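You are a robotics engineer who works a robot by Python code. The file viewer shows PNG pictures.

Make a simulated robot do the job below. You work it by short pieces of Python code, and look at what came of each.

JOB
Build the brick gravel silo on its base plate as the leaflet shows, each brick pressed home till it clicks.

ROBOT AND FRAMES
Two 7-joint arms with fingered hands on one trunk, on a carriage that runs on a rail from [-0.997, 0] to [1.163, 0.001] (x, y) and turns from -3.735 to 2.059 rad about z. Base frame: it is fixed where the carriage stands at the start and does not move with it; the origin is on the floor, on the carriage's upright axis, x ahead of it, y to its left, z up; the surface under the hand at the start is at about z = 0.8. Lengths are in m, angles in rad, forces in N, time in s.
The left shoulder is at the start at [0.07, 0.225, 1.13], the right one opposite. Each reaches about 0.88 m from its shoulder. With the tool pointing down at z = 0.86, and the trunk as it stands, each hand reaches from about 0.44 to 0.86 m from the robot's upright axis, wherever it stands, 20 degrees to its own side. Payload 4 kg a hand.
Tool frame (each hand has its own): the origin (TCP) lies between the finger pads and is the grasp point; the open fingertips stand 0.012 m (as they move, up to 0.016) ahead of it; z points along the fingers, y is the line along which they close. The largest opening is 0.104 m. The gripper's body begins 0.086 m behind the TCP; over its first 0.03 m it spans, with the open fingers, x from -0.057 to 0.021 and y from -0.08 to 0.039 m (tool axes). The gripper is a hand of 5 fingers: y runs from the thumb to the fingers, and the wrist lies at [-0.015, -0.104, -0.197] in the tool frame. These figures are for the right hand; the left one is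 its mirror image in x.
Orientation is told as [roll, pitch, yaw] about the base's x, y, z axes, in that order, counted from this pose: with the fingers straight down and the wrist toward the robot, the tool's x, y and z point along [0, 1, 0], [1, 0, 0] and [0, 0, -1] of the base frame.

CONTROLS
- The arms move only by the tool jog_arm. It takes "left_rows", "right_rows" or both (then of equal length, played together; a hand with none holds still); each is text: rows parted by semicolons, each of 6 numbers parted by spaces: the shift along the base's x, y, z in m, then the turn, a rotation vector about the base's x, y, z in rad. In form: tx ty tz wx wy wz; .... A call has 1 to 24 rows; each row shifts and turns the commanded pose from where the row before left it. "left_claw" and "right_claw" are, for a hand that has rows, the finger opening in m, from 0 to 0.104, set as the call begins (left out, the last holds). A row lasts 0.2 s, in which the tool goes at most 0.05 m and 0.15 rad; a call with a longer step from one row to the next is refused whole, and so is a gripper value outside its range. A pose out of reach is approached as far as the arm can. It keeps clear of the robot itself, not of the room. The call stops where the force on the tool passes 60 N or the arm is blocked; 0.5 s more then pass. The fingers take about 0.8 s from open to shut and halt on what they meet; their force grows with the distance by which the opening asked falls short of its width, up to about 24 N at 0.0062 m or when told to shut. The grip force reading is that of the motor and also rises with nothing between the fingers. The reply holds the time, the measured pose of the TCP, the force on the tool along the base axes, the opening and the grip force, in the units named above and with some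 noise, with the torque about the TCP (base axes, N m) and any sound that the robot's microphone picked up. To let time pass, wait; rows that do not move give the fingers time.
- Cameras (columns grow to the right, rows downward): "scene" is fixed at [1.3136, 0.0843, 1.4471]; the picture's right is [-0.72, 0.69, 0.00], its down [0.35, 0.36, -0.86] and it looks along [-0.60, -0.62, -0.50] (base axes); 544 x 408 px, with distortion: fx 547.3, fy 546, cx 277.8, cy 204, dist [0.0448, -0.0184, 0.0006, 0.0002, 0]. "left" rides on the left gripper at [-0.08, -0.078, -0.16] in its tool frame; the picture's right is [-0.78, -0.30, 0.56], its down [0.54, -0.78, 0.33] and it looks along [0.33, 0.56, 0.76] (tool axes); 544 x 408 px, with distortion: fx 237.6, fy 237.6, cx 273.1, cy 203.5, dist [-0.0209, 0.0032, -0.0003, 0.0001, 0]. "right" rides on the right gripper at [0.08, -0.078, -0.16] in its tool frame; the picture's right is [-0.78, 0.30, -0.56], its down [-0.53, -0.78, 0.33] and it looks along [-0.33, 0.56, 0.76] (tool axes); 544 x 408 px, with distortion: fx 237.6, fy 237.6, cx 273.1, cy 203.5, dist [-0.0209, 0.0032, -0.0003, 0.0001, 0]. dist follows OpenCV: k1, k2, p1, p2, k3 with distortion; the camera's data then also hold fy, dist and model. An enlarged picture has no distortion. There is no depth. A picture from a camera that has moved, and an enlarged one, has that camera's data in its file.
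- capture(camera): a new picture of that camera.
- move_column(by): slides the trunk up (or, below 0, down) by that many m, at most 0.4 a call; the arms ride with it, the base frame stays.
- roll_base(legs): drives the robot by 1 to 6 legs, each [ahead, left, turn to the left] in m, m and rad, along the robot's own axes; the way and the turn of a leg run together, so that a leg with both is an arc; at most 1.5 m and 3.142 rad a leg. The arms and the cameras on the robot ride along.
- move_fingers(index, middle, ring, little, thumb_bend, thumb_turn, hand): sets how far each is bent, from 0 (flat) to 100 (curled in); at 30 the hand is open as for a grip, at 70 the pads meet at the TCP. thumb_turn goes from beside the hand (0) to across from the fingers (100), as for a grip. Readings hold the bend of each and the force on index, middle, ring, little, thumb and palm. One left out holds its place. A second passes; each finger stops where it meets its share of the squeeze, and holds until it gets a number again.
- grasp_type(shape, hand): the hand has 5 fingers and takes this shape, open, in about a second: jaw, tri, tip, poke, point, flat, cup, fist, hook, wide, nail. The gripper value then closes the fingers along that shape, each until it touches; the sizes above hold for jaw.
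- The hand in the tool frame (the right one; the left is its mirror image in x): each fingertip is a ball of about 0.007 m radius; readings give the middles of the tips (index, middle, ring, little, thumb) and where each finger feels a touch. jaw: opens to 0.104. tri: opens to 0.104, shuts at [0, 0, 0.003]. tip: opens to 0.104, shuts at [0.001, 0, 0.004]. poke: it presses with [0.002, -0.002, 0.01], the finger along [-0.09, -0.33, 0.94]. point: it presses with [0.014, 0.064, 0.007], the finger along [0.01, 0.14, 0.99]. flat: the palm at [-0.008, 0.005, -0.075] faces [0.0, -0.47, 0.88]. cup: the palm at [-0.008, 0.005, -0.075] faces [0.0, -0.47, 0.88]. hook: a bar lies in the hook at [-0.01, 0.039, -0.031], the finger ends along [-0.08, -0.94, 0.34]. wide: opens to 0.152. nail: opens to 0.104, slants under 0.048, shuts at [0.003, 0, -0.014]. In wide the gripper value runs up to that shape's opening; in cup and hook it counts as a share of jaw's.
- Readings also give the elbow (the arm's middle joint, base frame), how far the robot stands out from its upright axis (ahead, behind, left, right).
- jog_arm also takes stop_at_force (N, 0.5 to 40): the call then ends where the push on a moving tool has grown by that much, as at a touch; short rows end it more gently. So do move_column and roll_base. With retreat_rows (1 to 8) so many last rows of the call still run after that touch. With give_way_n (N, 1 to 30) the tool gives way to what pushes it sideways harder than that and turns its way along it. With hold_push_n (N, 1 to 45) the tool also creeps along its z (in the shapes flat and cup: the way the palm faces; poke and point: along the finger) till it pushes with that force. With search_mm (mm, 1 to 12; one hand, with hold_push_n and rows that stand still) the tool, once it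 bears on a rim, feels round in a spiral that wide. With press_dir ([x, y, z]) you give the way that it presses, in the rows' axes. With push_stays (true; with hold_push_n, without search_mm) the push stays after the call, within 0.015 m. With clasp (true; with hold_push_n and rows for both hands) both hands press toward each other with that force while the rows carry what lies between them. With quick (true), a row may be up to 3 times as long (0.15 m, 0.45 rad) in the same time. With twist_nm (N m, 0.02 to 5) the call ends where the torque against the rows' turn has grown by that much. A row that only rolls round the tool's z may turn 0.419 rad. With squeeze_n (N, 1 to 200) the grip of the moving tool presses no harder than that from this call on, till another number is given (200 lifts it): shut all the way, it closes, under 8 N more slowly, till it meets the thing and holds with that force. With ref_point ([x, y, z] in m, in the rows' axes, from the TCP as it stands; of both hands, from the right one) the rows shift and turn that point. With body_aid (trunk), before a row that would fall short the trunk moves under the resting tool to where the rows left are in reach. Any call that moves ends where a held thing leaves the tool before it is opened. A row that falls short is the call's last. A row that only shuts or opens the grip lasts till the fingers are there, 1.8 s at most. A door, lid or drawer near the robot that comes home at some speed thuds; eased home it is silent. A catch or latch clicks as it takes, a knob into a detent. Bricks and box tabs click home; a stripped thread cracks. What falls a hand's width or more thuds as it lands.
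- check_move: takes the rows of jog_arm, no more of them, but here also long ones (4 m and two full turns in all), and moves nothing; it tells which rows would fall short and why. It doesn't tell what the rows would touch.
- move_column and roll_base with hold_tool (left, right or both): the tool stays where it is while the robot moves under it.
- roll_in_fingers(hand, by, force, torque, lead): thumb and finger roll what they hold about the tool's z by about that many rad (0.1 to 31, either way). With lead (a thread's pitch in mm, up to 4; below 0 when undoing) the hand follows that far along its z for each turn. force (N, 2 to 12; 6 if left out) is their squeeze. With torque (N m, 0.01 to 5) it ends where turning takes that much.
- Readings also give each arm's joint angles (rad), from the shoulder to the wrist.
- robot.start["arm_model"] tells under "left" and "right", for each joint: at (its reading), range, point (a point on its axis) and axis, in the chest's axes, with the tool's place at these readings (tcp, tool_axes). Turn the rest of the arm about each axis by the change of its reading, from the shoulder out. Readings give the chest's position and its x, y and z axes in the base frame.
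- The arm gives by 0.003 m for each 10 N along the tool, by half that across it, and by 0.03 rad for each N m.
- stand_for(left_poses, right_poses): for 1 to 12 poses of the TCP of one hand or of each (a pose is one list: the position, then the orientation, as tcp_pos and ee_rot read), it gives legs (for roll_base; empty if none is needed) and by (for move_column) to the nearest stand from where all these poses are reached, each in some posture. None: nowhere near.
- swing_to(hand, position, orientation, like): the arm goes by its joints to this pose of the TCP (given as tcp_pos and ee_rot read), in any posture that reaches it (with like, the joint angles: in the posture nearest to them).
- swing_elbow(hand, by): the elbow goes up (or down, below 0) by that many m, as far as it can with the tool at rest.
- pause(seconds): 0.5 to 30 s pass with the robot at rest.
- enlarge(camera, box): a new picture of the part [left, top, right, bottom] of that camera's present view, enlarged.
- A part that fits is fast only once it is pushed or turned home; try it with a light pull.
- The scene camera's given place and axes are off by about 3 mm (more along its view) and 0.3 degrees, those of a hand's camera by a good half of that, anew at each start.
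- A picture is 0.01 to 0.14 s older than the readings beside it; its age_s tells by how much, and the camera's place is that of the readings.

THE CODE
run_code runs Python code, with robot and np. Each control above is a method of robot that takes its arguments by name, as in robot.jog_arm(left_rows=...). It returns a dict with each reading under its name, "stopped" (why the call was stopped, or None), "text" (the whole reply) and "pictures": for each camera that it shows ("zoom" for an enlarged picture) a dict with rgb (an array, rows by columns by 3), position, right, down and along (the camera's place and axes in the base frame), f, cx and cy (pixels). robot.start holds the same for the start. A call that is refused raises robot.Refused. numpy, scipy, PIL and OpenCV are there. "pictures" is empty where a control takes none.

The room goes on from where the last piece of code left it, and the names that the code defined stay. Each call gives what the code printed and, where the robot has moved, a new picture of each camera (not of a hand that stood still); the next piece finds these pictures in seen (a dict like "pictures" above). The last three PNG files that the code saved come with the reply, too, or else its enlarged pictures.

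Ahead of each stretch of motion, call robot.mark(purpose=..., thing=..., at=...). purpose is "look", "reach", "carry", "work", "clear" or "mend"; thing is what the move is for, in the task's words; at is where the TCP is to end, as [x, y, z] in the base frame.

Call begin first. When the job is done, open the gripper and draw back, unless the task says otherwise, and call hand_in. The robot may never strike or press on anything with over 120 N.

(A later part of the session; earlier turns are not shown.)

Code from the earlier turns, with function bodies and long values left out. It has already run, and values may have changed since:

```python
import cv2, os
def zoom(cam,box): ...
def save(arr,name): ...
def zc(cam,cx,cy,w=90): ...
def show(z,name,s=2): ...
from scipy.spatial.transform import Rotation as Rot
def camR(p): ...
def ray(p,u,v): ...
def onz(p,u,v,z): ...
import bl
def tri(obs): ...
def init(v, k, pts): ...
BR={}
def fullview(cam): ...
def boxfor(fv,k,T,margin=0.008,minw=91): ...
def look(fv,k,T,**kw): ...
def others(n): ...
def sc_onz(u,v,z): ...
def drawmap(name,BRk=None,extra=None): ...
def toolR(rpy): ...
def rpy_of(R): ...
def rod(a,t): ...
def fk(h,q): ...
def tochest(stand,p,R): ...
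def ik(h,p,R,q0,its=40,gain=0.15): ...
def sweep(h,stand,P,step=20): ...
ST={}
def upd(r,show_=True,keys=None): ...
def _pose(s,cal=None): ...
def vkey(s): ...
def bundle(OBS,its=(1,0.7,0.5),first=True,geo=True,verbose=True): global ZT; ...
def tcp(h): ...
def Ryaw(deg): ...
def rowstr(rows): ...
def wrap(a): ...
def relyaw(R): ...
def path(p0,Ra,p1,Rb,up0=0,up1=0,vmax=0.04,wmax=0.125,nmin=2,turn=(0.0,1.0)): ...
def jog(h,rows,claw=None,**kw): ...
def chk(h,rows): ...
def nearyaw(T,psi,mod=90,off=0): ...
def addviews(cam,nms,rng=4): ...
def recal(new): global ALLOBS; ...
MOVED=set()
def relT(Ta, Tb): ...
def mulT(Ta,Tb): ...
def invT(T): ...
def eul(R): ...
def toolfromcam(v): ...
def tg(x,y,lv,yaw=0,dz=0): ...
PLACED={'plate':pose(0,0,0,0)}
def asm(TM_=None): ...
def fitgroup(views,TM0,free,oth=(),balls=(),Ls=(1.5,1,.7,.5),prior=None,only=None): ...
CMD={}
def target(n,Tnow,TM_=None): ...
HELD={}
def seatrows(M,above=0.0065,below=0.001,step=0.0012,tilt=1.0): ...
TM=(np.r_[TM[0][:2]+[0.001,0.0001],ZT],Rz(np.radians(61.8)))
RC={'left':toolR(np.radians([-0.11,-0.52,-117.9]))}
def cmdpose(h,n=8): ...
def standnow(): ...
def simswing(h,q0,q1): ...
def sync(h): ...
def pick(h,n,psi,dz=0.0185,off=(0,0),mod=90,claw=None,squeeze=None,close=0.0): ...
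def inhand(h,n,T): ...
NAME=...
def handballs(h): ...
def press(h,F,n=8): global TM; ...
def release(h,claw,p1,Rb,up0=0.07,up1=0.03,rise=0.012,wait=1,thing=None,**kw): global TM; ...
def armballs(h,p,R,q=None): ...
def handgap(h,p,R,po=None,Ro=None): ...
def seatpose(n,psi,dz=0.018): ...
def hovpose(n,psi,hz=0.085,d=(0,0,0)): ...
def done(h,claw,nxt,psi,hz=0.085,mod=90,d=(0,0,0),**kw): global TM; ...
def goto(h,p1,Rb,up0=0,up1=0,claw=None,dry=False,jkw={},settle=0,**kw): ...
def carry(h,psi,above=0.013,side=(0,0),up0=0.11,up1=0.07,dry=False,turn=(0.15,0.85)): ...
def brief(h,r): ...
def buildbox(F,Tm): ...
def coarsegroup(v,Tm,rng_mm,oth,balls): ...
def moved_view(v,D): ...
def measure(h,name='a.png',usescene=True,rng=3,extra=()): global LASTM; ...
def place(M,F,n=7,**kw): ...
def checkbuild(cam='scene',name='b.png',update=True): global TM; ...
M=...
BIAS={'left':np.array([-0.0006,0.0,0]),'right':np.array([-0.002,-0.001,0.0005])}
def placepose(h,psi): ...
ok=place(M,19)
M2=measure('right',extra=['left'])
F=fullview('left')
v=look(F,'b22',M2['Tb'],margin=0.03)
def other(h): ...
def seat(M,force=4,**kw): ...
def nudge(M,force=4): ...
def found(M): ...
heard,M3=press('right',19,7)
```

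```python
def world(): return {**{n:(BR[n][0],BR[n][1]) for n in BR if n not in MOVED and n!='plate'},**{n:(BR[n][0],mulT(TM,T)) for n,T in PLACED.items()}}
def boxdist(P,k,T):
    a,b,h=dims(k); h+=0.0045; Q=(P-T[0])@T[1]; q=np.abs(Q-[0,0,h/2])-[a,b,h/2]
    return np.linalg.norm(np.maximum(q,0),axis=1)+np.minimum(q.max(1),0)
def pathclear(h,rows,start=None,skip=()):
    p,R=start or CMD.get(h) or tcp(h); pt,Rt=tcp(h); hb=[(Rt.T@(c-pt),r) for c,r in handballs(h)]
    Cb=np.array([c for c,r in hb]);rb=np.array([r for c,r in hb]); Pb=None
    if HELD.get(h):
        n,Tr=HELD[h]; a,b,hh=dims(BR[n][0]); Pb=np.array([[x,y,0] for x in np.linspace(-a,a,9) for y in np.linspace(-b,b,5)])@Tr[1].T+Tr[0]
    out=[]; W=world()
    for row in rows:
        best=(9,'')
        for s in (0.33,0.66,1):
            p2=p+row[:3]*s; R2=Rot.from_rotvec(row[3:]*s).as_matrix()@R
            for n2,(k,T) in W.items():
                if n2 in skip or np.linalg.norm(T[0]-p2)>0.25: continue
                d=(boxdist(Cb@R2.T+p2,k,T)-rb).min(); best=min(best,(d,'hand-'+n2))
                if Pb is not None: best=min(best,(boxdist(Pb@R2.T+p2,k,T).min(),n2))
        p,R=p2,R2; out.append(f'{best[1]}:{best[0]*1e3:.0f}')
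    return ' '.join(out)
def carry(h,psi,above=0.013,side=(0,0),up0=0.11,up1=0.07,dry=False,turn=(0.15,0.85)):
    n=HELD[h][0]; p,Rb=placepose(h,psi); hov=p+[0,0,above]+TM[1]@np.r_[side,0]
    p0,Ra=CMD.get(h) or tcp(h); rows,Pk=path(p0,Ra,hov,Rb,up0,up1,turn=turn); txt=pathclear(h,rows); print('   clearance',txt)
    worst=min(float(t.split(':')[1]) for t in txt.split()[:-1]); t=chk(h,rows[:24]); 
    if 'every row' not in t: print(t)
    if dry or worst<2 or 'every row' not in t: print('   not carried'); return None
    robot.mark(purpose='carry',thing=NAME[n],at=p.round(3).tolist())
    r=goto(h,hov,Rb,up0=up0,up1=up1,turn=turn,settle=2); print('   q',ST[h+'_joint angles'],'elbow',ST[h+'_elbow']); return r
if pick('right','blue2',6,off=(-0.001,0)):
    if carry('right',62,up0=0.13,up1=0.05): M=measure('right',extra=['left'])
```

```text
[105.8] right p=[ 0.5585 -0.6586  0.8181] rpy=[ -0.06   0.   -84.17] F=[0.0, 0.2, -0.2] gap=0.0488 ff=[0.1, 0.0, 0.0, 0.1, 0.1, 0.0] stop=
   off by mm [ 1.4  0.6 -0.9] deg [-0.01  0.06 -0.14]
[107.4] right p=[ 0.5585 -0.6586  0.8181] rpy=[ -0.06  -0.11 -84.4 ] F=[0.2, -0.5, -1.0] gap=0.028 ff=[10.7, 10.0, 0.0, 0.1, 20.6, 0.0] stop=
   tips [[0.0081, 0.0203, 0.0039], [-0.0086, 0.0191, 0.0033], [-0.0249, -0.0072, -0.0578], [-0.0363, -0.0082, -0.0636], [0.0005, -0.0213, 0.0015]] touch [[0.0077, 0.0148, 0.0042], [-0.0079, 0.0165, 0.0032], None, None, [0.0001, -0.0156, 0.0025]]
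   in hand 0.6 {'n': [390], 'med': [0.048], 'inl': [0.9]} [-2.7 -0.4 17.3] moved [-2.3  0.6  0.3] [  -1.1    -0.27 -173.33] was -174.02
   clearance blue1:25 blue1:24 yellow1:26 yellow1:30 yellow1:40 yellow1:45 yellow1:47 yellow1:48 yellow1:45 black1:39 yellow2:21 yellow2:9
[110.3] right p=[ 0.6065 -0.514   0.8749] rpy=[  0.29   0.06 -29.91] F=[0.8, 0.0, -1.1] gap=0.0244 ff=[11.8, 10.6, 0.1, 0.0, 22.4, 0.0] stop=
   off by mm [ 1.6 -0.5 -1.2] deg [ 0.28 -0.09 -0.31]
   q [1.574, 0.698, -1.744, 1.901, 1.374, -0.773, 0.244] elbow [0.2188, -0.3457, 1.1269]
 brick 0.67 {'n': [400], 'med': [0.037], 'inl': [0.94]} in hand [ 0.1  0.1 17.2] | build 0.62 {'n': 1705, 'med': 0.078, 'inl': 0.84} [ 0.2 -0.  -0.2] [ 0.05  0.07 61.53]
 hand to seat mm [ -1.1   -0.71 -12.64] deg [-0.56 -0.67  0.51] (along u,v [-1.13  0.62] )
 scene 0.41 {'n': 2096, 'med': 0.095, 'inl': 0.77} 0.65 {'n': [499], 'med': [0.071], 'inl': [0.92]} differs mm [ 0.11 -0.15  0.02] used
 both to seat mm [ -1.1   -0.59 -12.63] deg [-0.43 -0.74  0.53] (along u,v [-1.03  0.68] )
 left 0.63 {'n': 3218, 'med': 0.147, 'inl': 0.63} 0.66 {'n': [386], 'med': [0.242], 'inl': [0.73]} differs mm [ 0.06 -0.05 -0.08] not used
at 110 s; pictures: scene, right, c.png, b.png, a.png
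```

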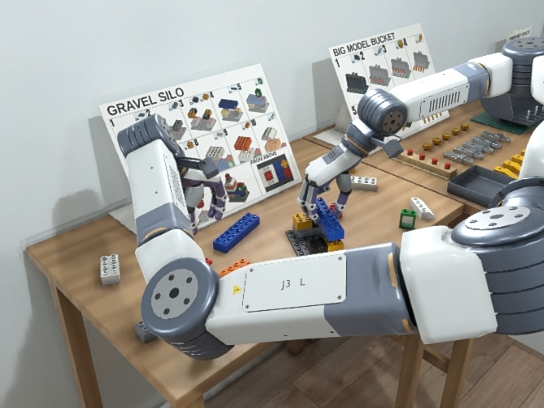

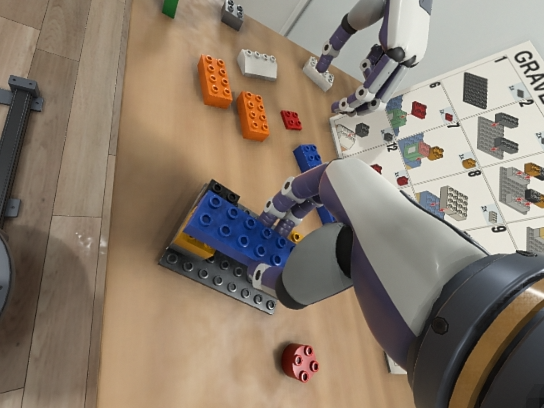

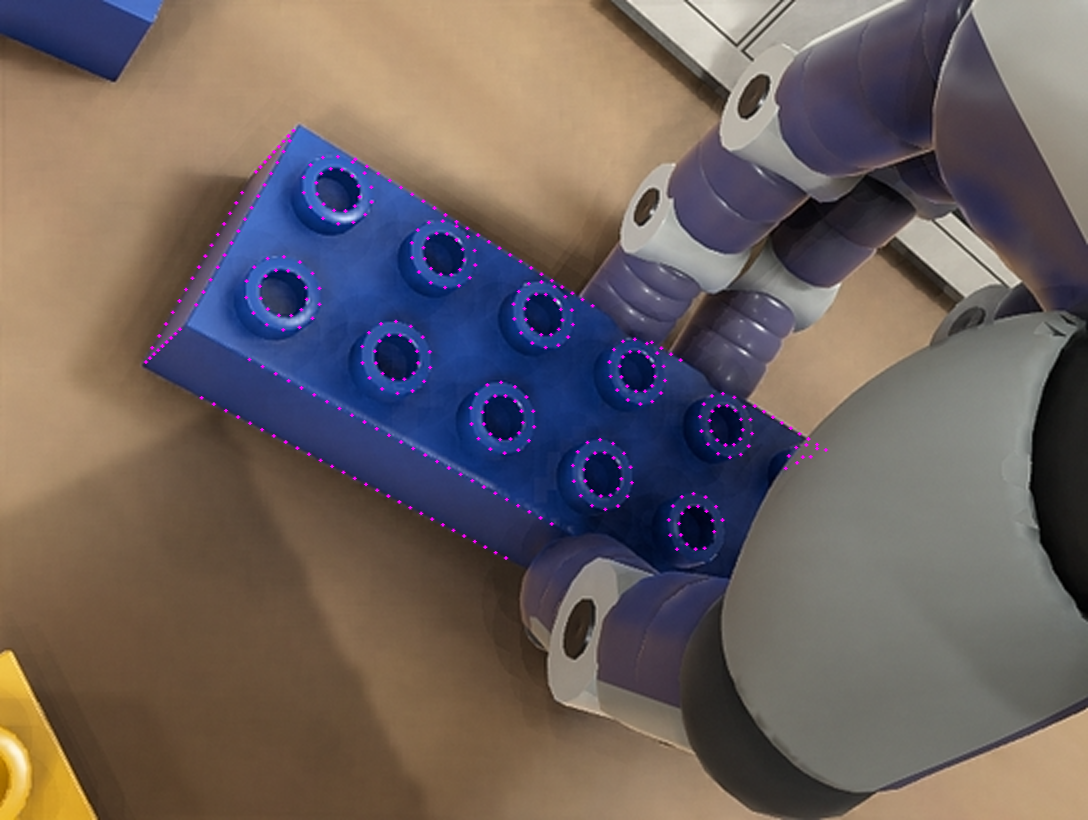

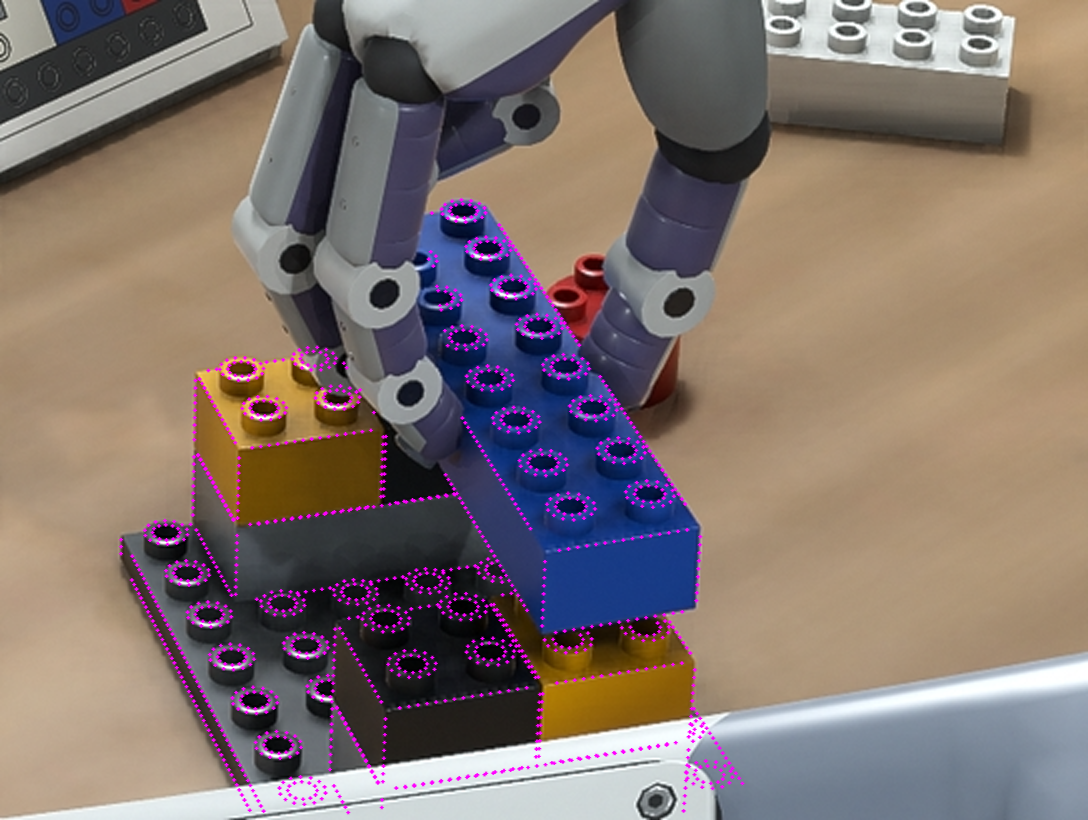

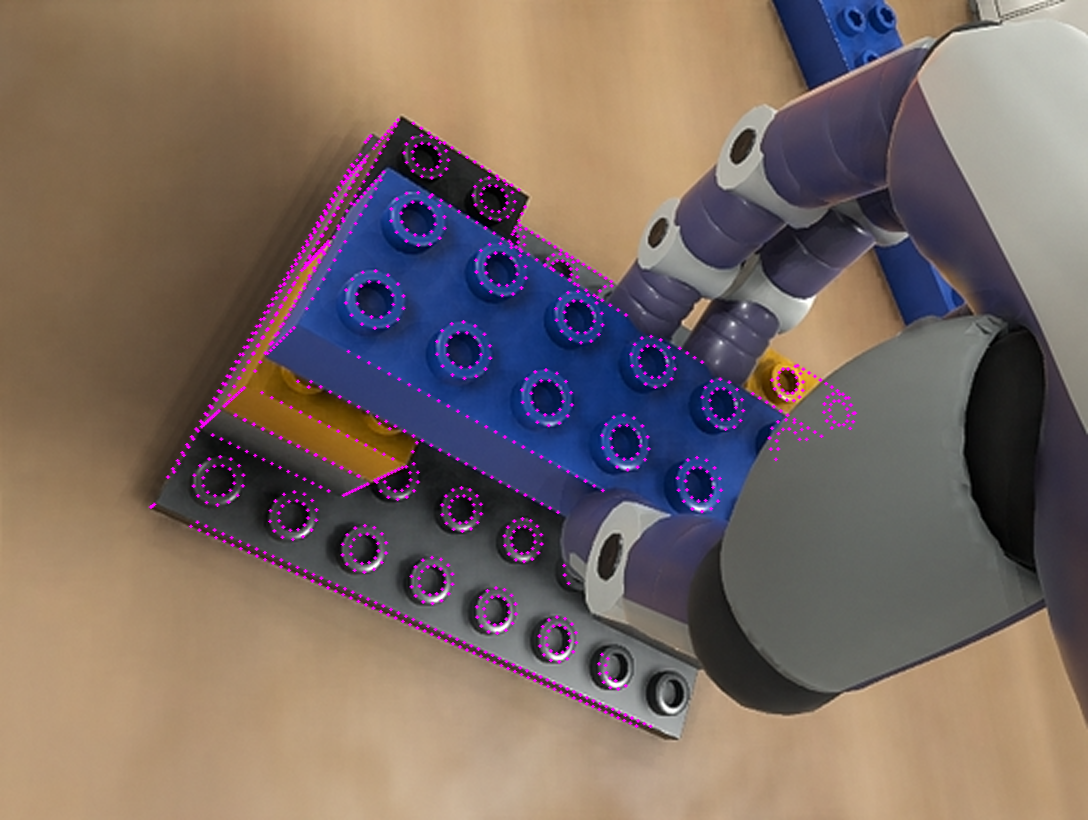

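```python
def found(M):
    k=BR[HELD[M['h']][0]][0]; e=np.linalg.norm(M['d'][:2])+0.7*abs(M['w'][2])*np.abs(studs(k)).max(); z=-M['d'][2]
    return (e<0.0004 and z<0.0048) or (e<0.0007 and z<0.0037)
ok=place(M,26,8); print(ok)
```

```text
[112.4] right p=[ 0.6044 -0.5125  0.8658] rpy=[  0.23  -0.69 -29.51] F=[-0.5, -1.4, -0.3] gap=0.0244 ff=[12.5, 10.1, 0.0, 0.0, 22.5, 0.0] stop=stopped in row 8 (right hand): the force on the tool changed by as much as was asked; the 
 brick 0.43 {'n': [386], 'med': [0.043], 'inl': [0.96]} in hand [-2.2 -0.  16.9] | build 0.32 {'n': 1296, 'med': 0.269, 'inl': 0.39} [-2.7 -1.1  0.8] [ 1.09  0.37 60.14]
 hand to seat mm [ 0.14 -1.07 -2.5 ] deg [0.17 0.94 1.14] (along u,v [-0.84 -0.7 ] )
 scene 0.27 {'n': 1886, 'med': 0.099, 'inl': 0.77} 0.58 {'n': [451], 'med': [0.244], 'inl': [0.56]} differs mm [ 0.08 -0.95  0.88] used
 both to seat mm [-0.05 -1.2  -2.41] deg [-0.22  1.32  0.89] (along u,v [-1.05 -0.61] )
 left 0.5 {'n': 2933, 'med': 0.133, 'inl': 0.66} 0.58 {'n': [368], 'med': [0.255], 'inl': [0.58]} differs mm [-0.36 -1.06  0.38] not used
[114.2] right p=[ 0.604  -0.5147  0.8675] rpy=[  0.17  -0.69 -28.48] F=[-0.3, -0.9, 0.3] gap=0.0237 ff=[11.7, 10.0, 0.1, 0.1, 21.5, 0.0] stop=stopped in row 6 (right hand): the force on the tool changed by as much as was asked; the 
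 brick 0.41 {'n': [271], 'med': [0.193], 'inl': [0.41]} in hand [-1.6 -0.2 17.8] | build 0.38 {'n': 1385, 'med': 0.185, 'inl': 0.53} [-2.7 -1.5  1.4] [ 0.59  0.35 60.14]
 hand to seat mm [-0.08  0.29 -2.77] deg [ 1.48  1.02 -1.11] (along u,v [0.23 0.19] )
 scene 0.35 {'n': 1871, 'med': 0.093, 'inl': 0.77} 0.57 {'n': [435], 'med': [0.213], 'inl': [0.6]} differs mm [ 0.26 -0.9   0.61] used
 both to seat mm [ 0.03  0.1  -3.3 ] deg [ 0.35  0.12 -0.17] (along u,v [ 0.13 -0.01] )
 left 0.61 {'n': 2956, 'med': 0.142, 'inl': 0.66} 0.63 {'n': [399], 'med': [0.22], 'inl': [0.76]} differs mm [ 0.    0.04 -0.  ] not used
[116.0] right p=[ 0.6043 -0.5144  0.8624] rpy=[ -0.17  -1.26 -28.59] F=[-4.4, 1.8, 24.8] gap=0.0265 ff=[11.7, 11.2, 0.0, 0.0, 28.1, 0.0] stop= heard: click
   heard click tips [[0.008, 0.0172, 0.0037], [-0.0076, 0.0178, 0.0018], [-0.0244, -0.004, -0.0654], [-0.0366, -0.0059, -0.0708], [0.0007, -0.0228, 0.0024]]
 brick 0.38 {'n': [387], 'med': [0.043], 'inl': [0.93]} in hand [-0.5  0.  17. ] | build 0.39 {'n': 1689, 'med': 0.07, 'inl': 0.83} [-1.2 -0.9  0.2] [ 0.04  0.02 59.83]
 hand to seat mm [-0.07  0.01  0.04] deg [ 0.12  0.39 -0.05] (along u,v [-0.02  0.07] )
True
at 116 s; pictures: scene, right, b.png, a.png
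```

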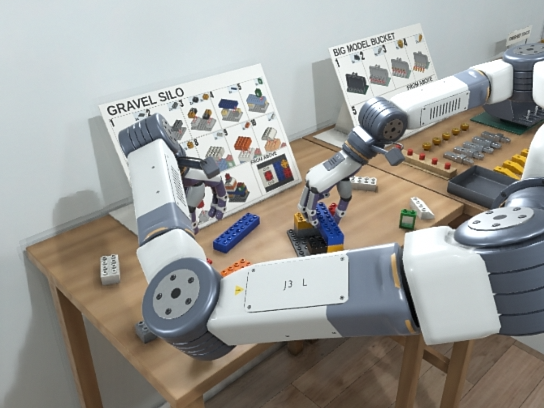

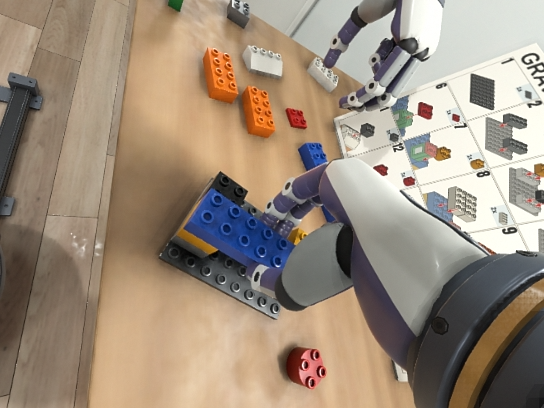

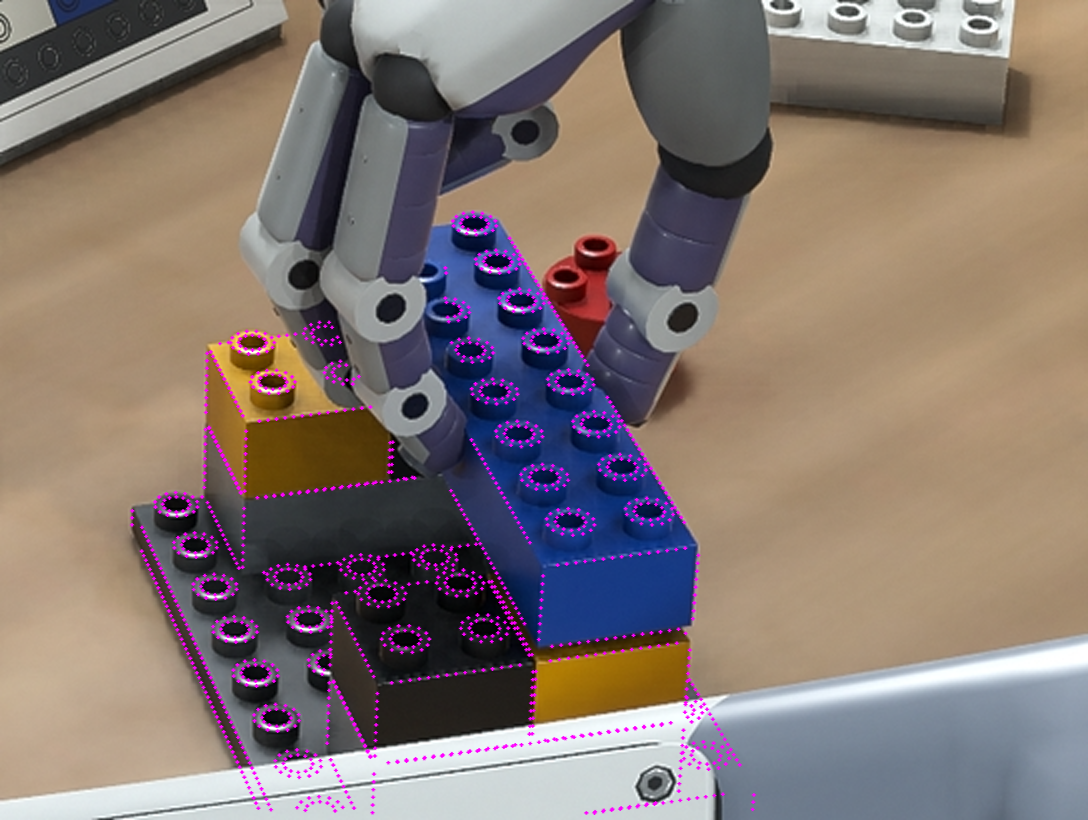

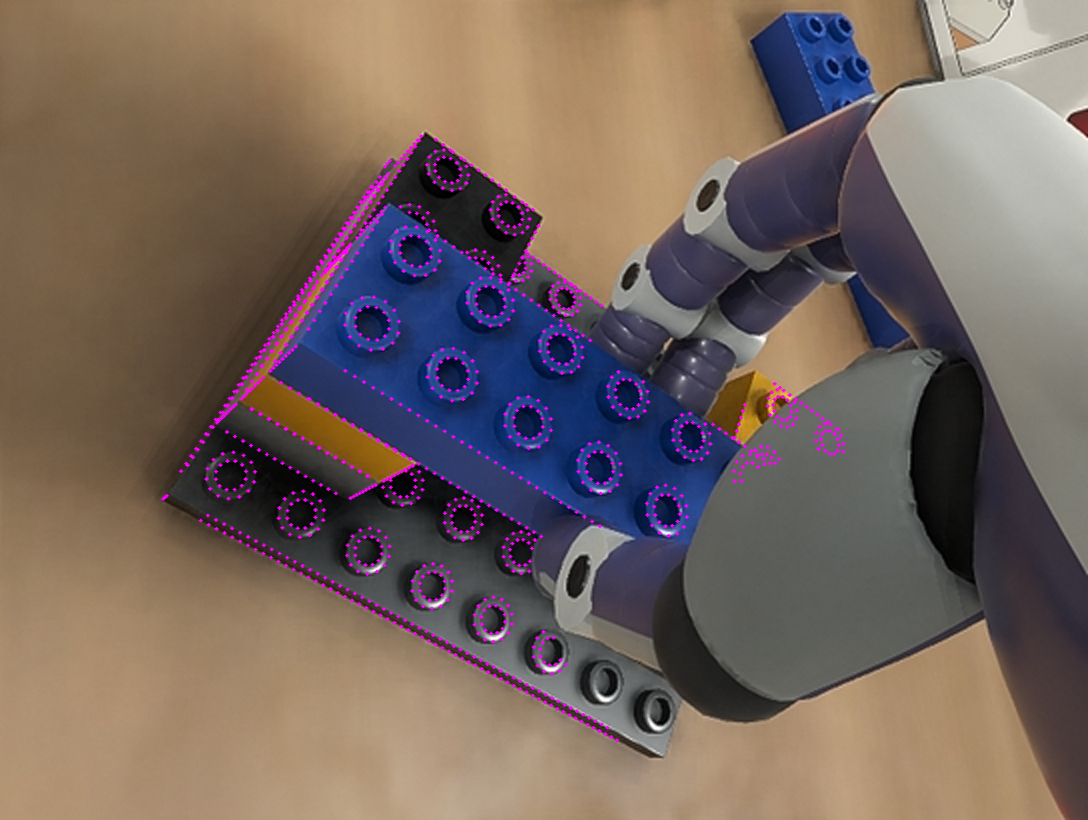

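```python
_cg=coarsegroup
def coarsegroup(v,Tm,rng_mm,oth,balls,yaws=(0,-1,1,-2,2)):
    best=(Tm,-1)
    for a in yaws:
        T,s=_cg(v,(Tm[0],Rz(np.radians(a))@Tm[1]),rng_mm,oth,balls)
        if s>best[1]: best=(T,s)
        if a==0 and s>0.55: break
    return best
def coarse(v,k,T,rng_mm=5,others=(),balls=()):
    best=(T,-1)
    for a in ((0,-1,1,-2,2) if k=='b28' else (0,-2,2)):
        T2,s=bl.coarse(v,k,(T[0],Rz(np.radians(a))@T[1]),rng_mm,others,balls)
        if s>best[1]: best=(T2,s)
    return best
r=done('right',0.048,'win2',30,hz=0.105,mod=180,up0=0.06)
va=checkbuild('scene')
def seating(n,cams=('scene',)):
    """pose of a placed brick against the rest of the build"""
    k=BR[n][0]; keep=PLACED.pop(n); bs=handballs('left')+handballs('right'); vs=[]
    try:
        T=mulT(TM,keep)
        for cam in cams:
            F=fullview(cam); b=buildbox(F,TM)
            if b is None: continue
            vA=View(zoom(cam,b),cam); v=look(F,k,T,margin=0.02)
            if v is None: continue
            Tc,s=coarsegroup(vA,TM,4,[(k,T)],bs); Ta,i=fitgroup([vA,v],Tc,range(6),[(k,T)],bs,prior=[1,1,1,.1,.1,1],Ls=(1,.7,.5))
            print('  ',cam,round(s,2),i); vs.append(moved_view(v,mulT(TM,invT(Ta))))
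        T2,i=fit(vs,k,T,free=(2,3,4),others=asm(),balls=bs,Ls=(1,.7,.5)); Rr=relT(T,T2); a,b,h=dims(k)
        print(' seating',n,i,'corner heights mm',[round(float((Rr[0]+Rr[1]@[sx*a,sy*b,0])[2]*1e3),2) for sx in(1,-1) for sy in (1,-1)])
    finally: PLACED[n]=keep
seating('blue2',('scene','left','right'))
```

```text
commanded minus measured mm [ -0.1  -0.9 -14.8] F 24.8
[119.1] right p=[ 0.4248 -0.4379  0.9061] rpy=[  0.17   0.11 -60.1 ] F=[0.4, -0.7, 0.4] gap=0.0478 ff=[0.1, 0.1, 0.0, 0.0, 0.0, 0.1] stop=
   off by mm [0.5 1.6 0.6] deg [ 0.19 -0.09 -0.09] q [1.597, 1.325, -1.712, 2.353, 1.119, -0.942, 0.661]
 build from scene 0.41 {'n': 1629, 'med': 0.078, 'inl': 0.87} shift mm [-0.63  0.62  0.  ] at [ 0.6175 -0.5225  0.8005] yaw 60.32 ok
   scene 0.38 {'n': 1857, 'med': 0.083, 'inl': 0.81}
   left 0.64 {'n': 2911, 'med': 0.113, 'inl': 0.75}
   right 0.63 {'n': 2140, 'med': 0.069, 'inl': 0.87}
 seating blue2 {'n': [649, 613, 643], 'med': [0.065, 0.144, 0.066], 'inl': [0.95, 0.89, 0.99]} corner heights mm [0.0, -0.03, -0.06, -0.09]
at 119 s; pictures: scene, right, b.png
```

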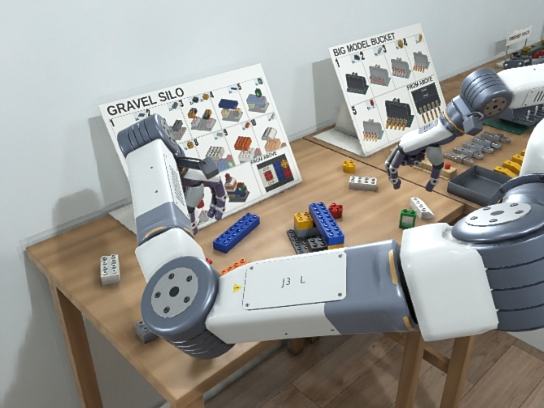

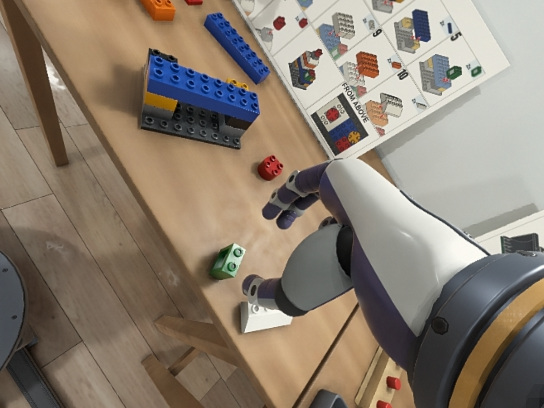

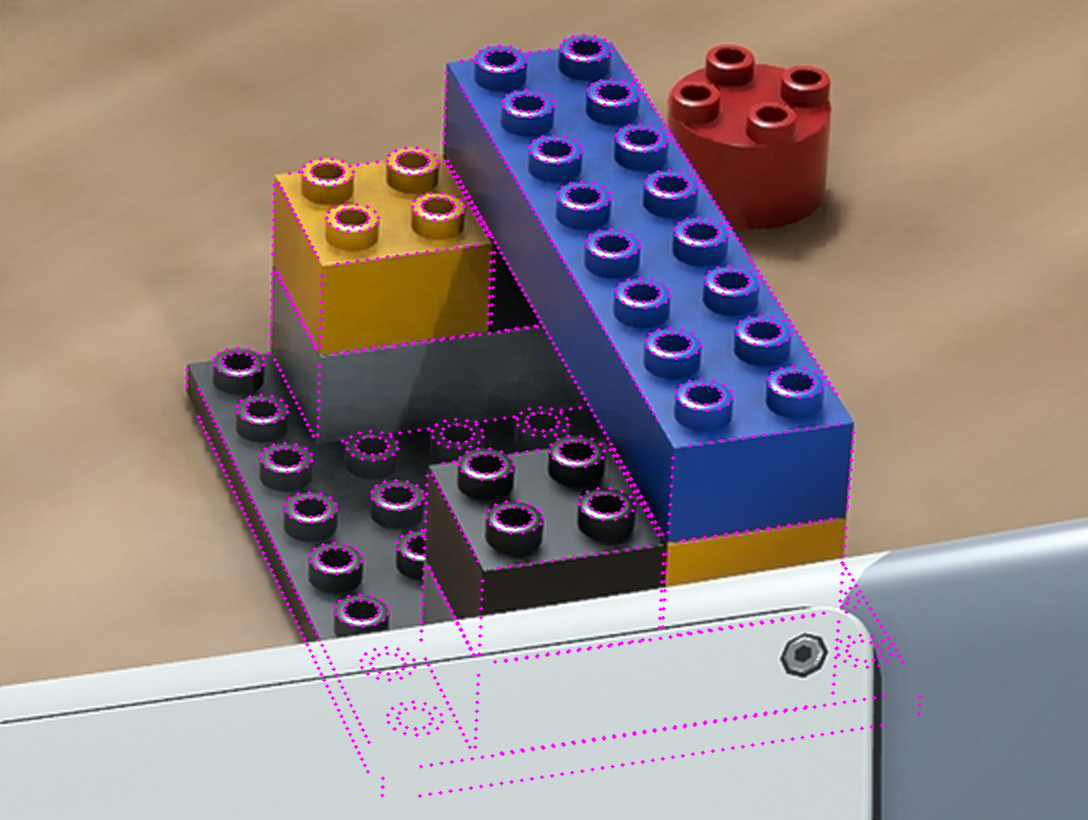

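```python
hov,Rb=hovpose('blue1',-74,0.06)
robot.mark(purpose='reach',thing=NAME['blue1'],at=hov.round(3).tolist())
r=upd(robot.grasp_type(shape='wide',hand='left')); brief('left',r); print(ST['left_fingertips'],ST['left_bend'])
sync('left'); r=goto('left',hov,Rb,up1=0.02,claw=0.144,settle=1); print(ST['left_fingertips'],ST['left_bend'],ST['left_joint angles'])
F=fullview('right'); v=look(F,'b28',(BR['blue1'][1][0]+[0,0,0.04],BR['blue1'][1][1]),margin=0.05); show({'rgb':v.rgb},'a.png')
F=fullview('scene'); v=look(F,'b28',(BR['blue1'][1][0]+[0,0,0.03],BR['blue1'][1][1]),margin=0.04); show({'rgb':v.rgb},'b.png')
```

```text
[120.0] left p=[ 0.8106 -0.6331  0.8954] rpy=[   0.11    0.   -164.04] F=[-0.2, -0.4, 0.2] gap=0.148 ff=[0.2, 0.0, 0.0, 0.0, 0.1, 0.0] stop=
[[-0.0052, 0.0818, -0.0136], [0.0105, 0.0797, -0.0099], [0.0292, 0.0802, -0.0142], [0.0462, 0.0715, -0.0297], [0.0022, -0.0817, -0.013]] [15.0, 19.0, 16.0, 10.0, 0.0, 100.0]
[121.4] left p=[ 0.711  -0.6643  0.8616] rpy=[   0.11    0.11 -164.04] F=[0.3, 0.3, -0.3] gap=0.1433 ff=[0.1, 0.1, 0.1, 0.1, 0.1, 0.0] stop=
   off by mm [ 0.7 -0.9  1.1] deg [-0.08 -0.14 -0.02]
[[-0.0054, 0.0783, -0.011], [0.0105, 0.0797, -0.0099], [0.0279, 0.0785, -0.0141], [0.0451, 0.0744, -0.0347], [-0.0001, -0.0797, -0.0109]] [17.0, 18.0, 16.0, 5.0, 0.0, 100.0] [1.148, 0.312, -0.934, 1.052, 1.41, -1.29, -0.78]
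at 121 s; pictures: scene, left, a.png, b.png
```

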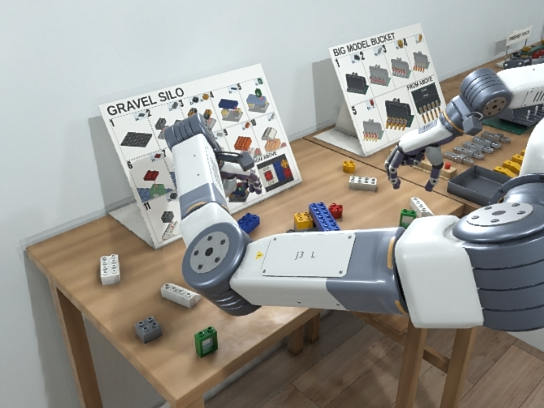

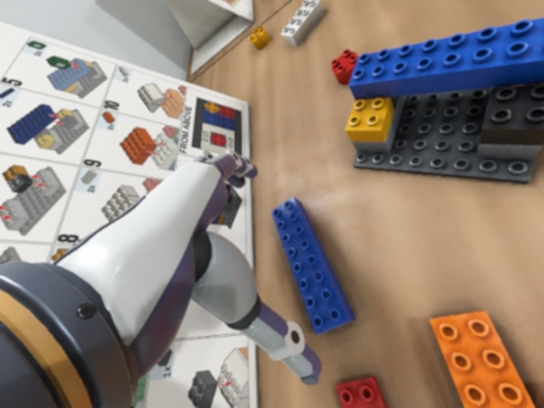

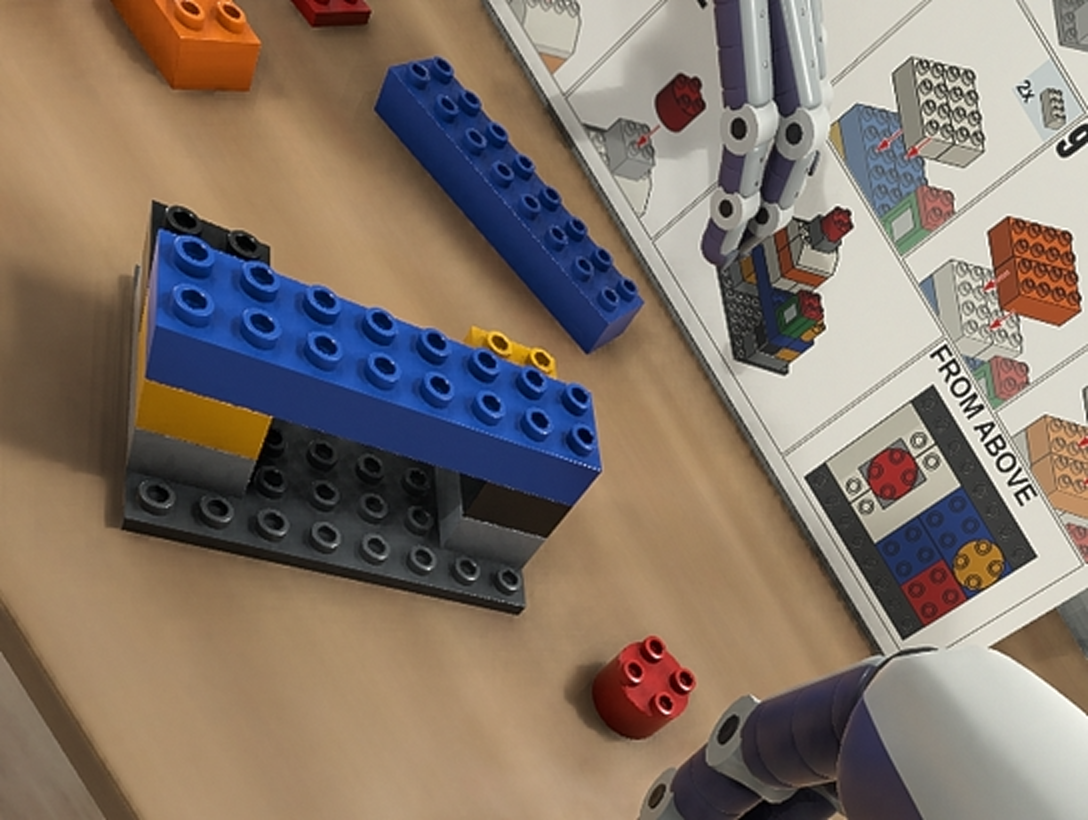

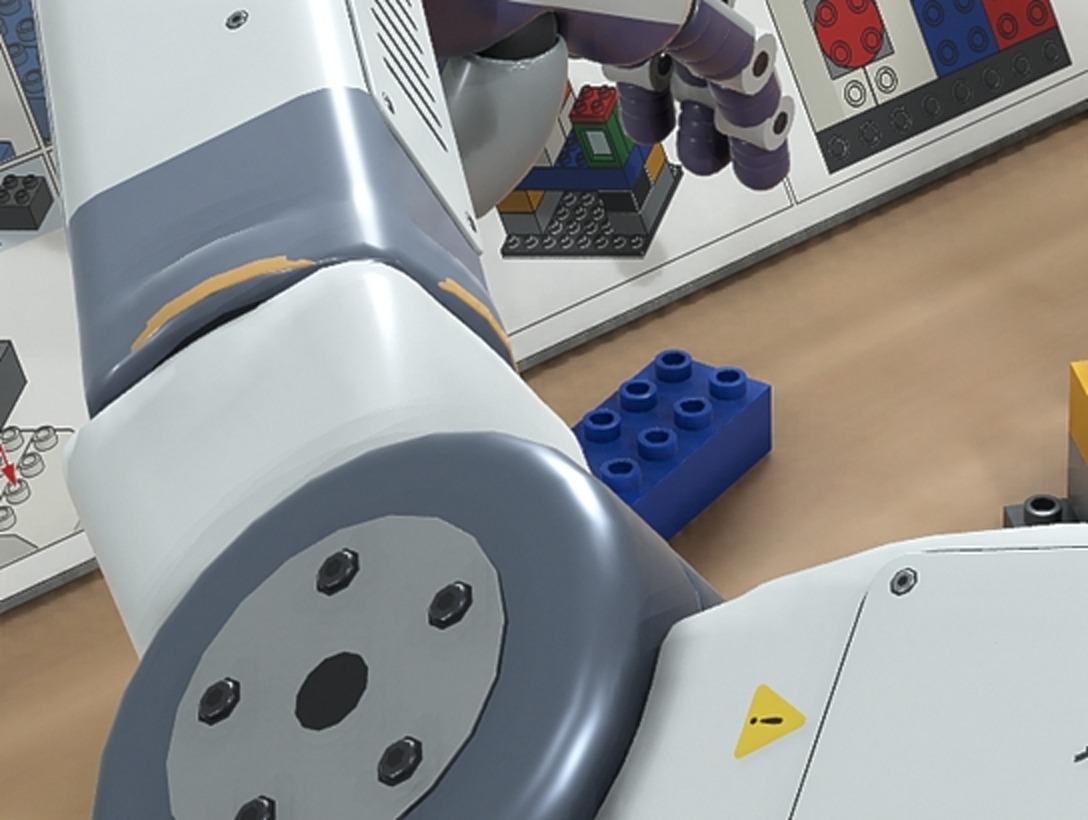

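```python
ok=pick('left','blue1',-74,dz=0.0095,off=(-0.002,0),mod=180,close=0.117)
print(ST['left_bend'],ST['left_grasp_force'],ST['left_wrist_force'])
F=fullview('right'); v=look(F,'b28',(BR['blue1'][1][0]+[0,0,0.01],BR['blue1'][1][1]),margin=0.03); show({'rgb':v.rgb},'a.png')
```

```text
[122.3] left p=[ 0.7089 -0.6621  0.8111] rpy=[   0.11    0.   -164.04] F=[0.3, 0.5, -0.4] gap=0.1433 ff=[0.0, 0.0, 0.0, 0.0, 0.1, 0.1] stop=
   off by mm [-0.8 -0.6  1.1] deg [-0.11 -0.03 -0.02]
[123.5] left p=[ 0.7097 -0.662   0.8113] rpy=[   0.23   -0.17 -164.21] F=[1.3, -1.2, 1.0] gap=0.1221 ff=[8.5, 4.2, 0.1, 0.1, 13.2, 0.0] stop=
   tips [[-0.0051, 0.0693, -0.0027], [0.0108, 0.0695, -0.0013], [0.0268, 0.0612, -0.0012], [0.0434, 0.0577, -0.0206], [-0.001, -0.0691, -0.0043]] touch [[-0.0053, 0.0633, -0.008], [0.011, 0.0638, -0.0022], None, None, [-0.0021, -0.0639, -0.0094]]
   in hand 0.6 {'n': [515], 'med': [0.107], 'inl': [0.86]} [-0.2  0.2 10.2] moved [-0.8  1.5  0.6] [   0.26    0.19 -163.77] was -164.02
[24.0, 25.0, 29.0, 29.0, 0.0, 99.0] 10.6 [1.3, -1.2, 1.0]
at 123 s; pictures: scene, left, c.png, a.png
```

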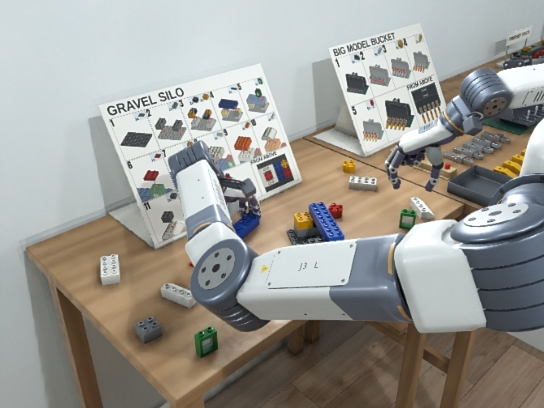

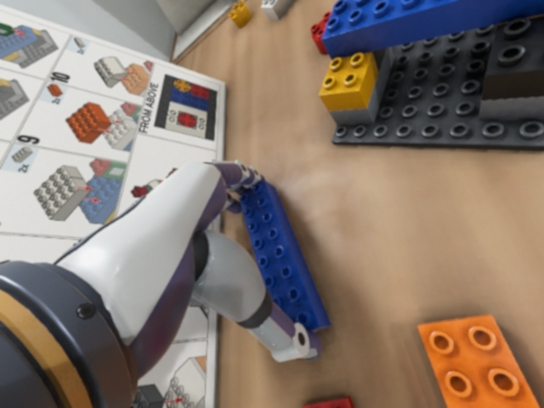

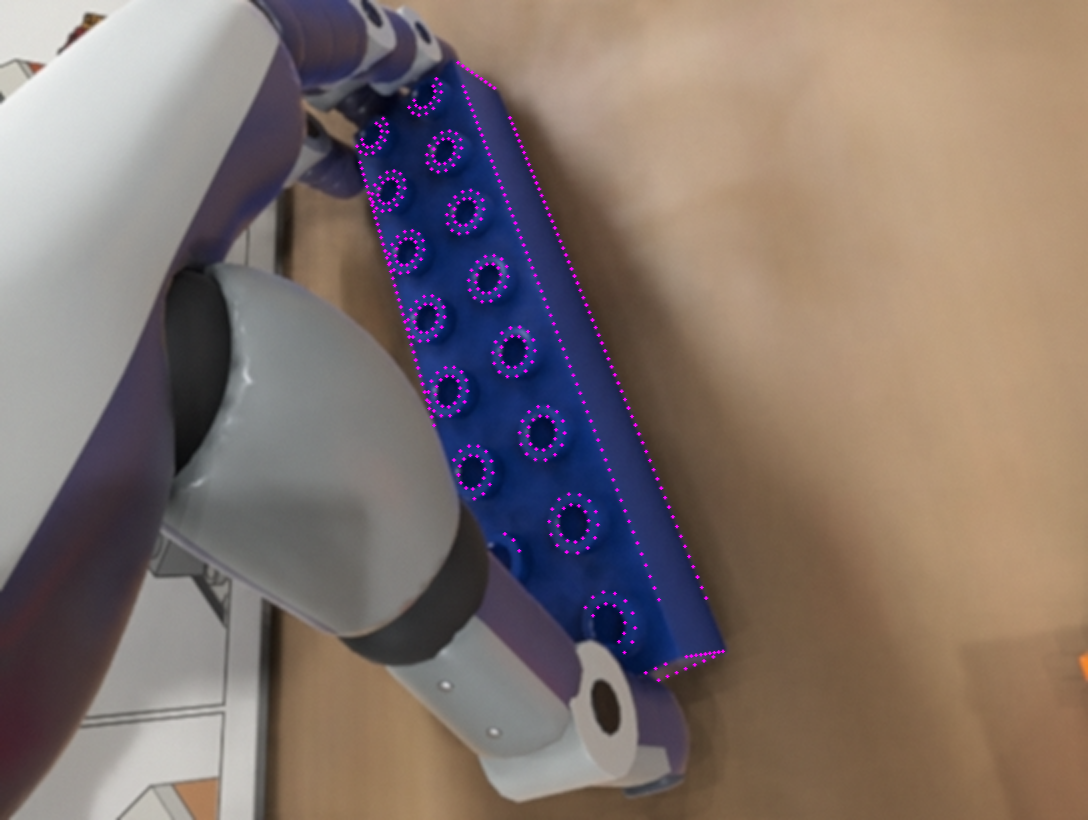

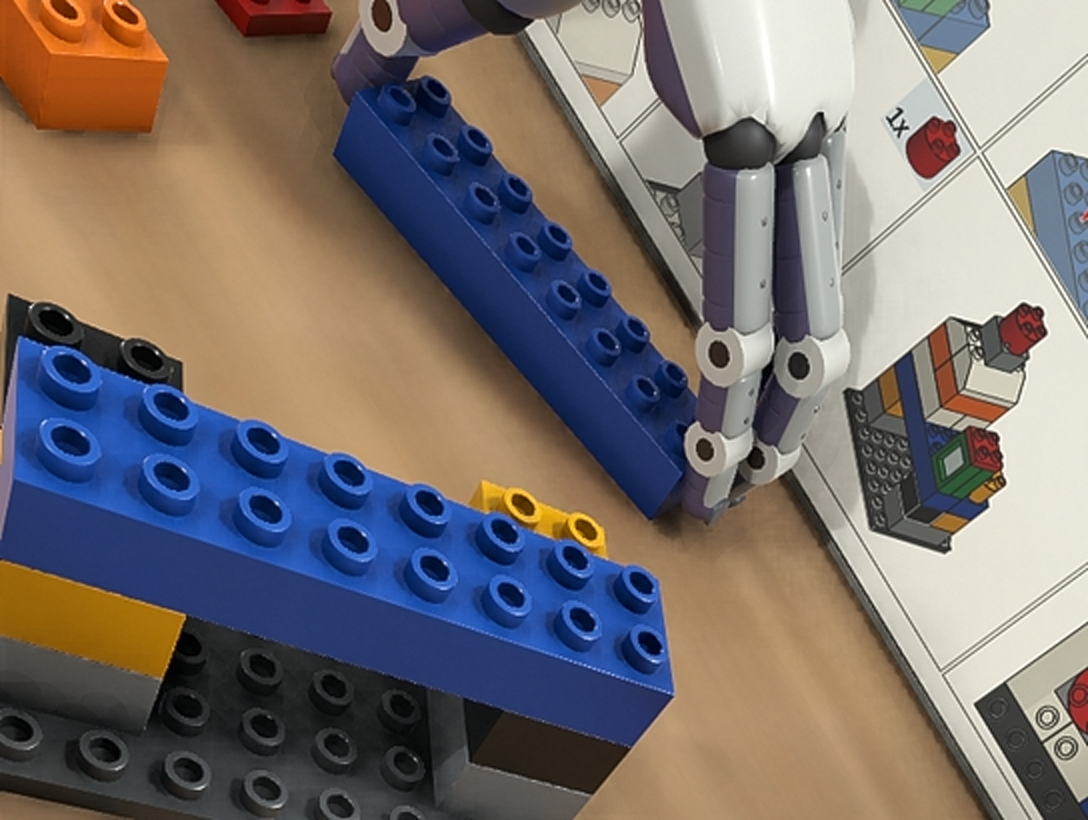

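```python
p,Rb=placepose('left',-30)
robot.mark(purpose='carry',thing=NAME['blue1'],at=p.round(3).tolist())
p0,Ra=CMD['left']; Tr0=HELD['left'][1]
r=goto('left',p0+[0,0,0.012],Ra,settle=1); print(ST['left_fingertips'],ST['left_touch'])
inhand('left','blue1',mulT(tcp('left'),Tr0))
carry('left',-30,side=(0,-0.005),up0=0.11,up1=0.05,dry=True)
```

```text
[124.6] left p=[ 0.7102 -0.6607  0.8215] rpy=[   0.06    0.   -164.21] F=[-0.5, 0.0, -0.3] gap=0.1204 ff=[9.5, 5.4, 0.0, 0.0, 14.8, 0.1] stop=
   off by mm [ 0.5  0.8 -0.5] deg [-0.06 -0.02 -0.19]
[[-0.0057, 0.0697, -0.0033], [0.0107, 0.0683, -0.0012], [0.0268, 0.0612, -0.0012], [0.0434, 0.0577, -0.0206], [-0.0001, -0.0705, -0.0042]] [[-0.0056, 0.0633, -0.0061], [0.0112, 0.0632, -0.0013], None, None, [-0.0002, -0.0642, -0.0084]]
   in hand 0.59 {'n': [494], 'med': [0.101], 'inl': [0.88]} [ 2.7  0.1 10.5] moved [ 0.9 -2.7 -0.3] [   2.26    0.74 -164.09] was -163.78
   clearance hand-redplate:28 hand-redplate:40 orange1:55 yellow1:58 yellow1:54 yellow1:50 yellow1:47 blue2:42 blue2:28 blue2:8 blue2:5
   not carried
at 125 s; pictures: scene, left, c.png
```

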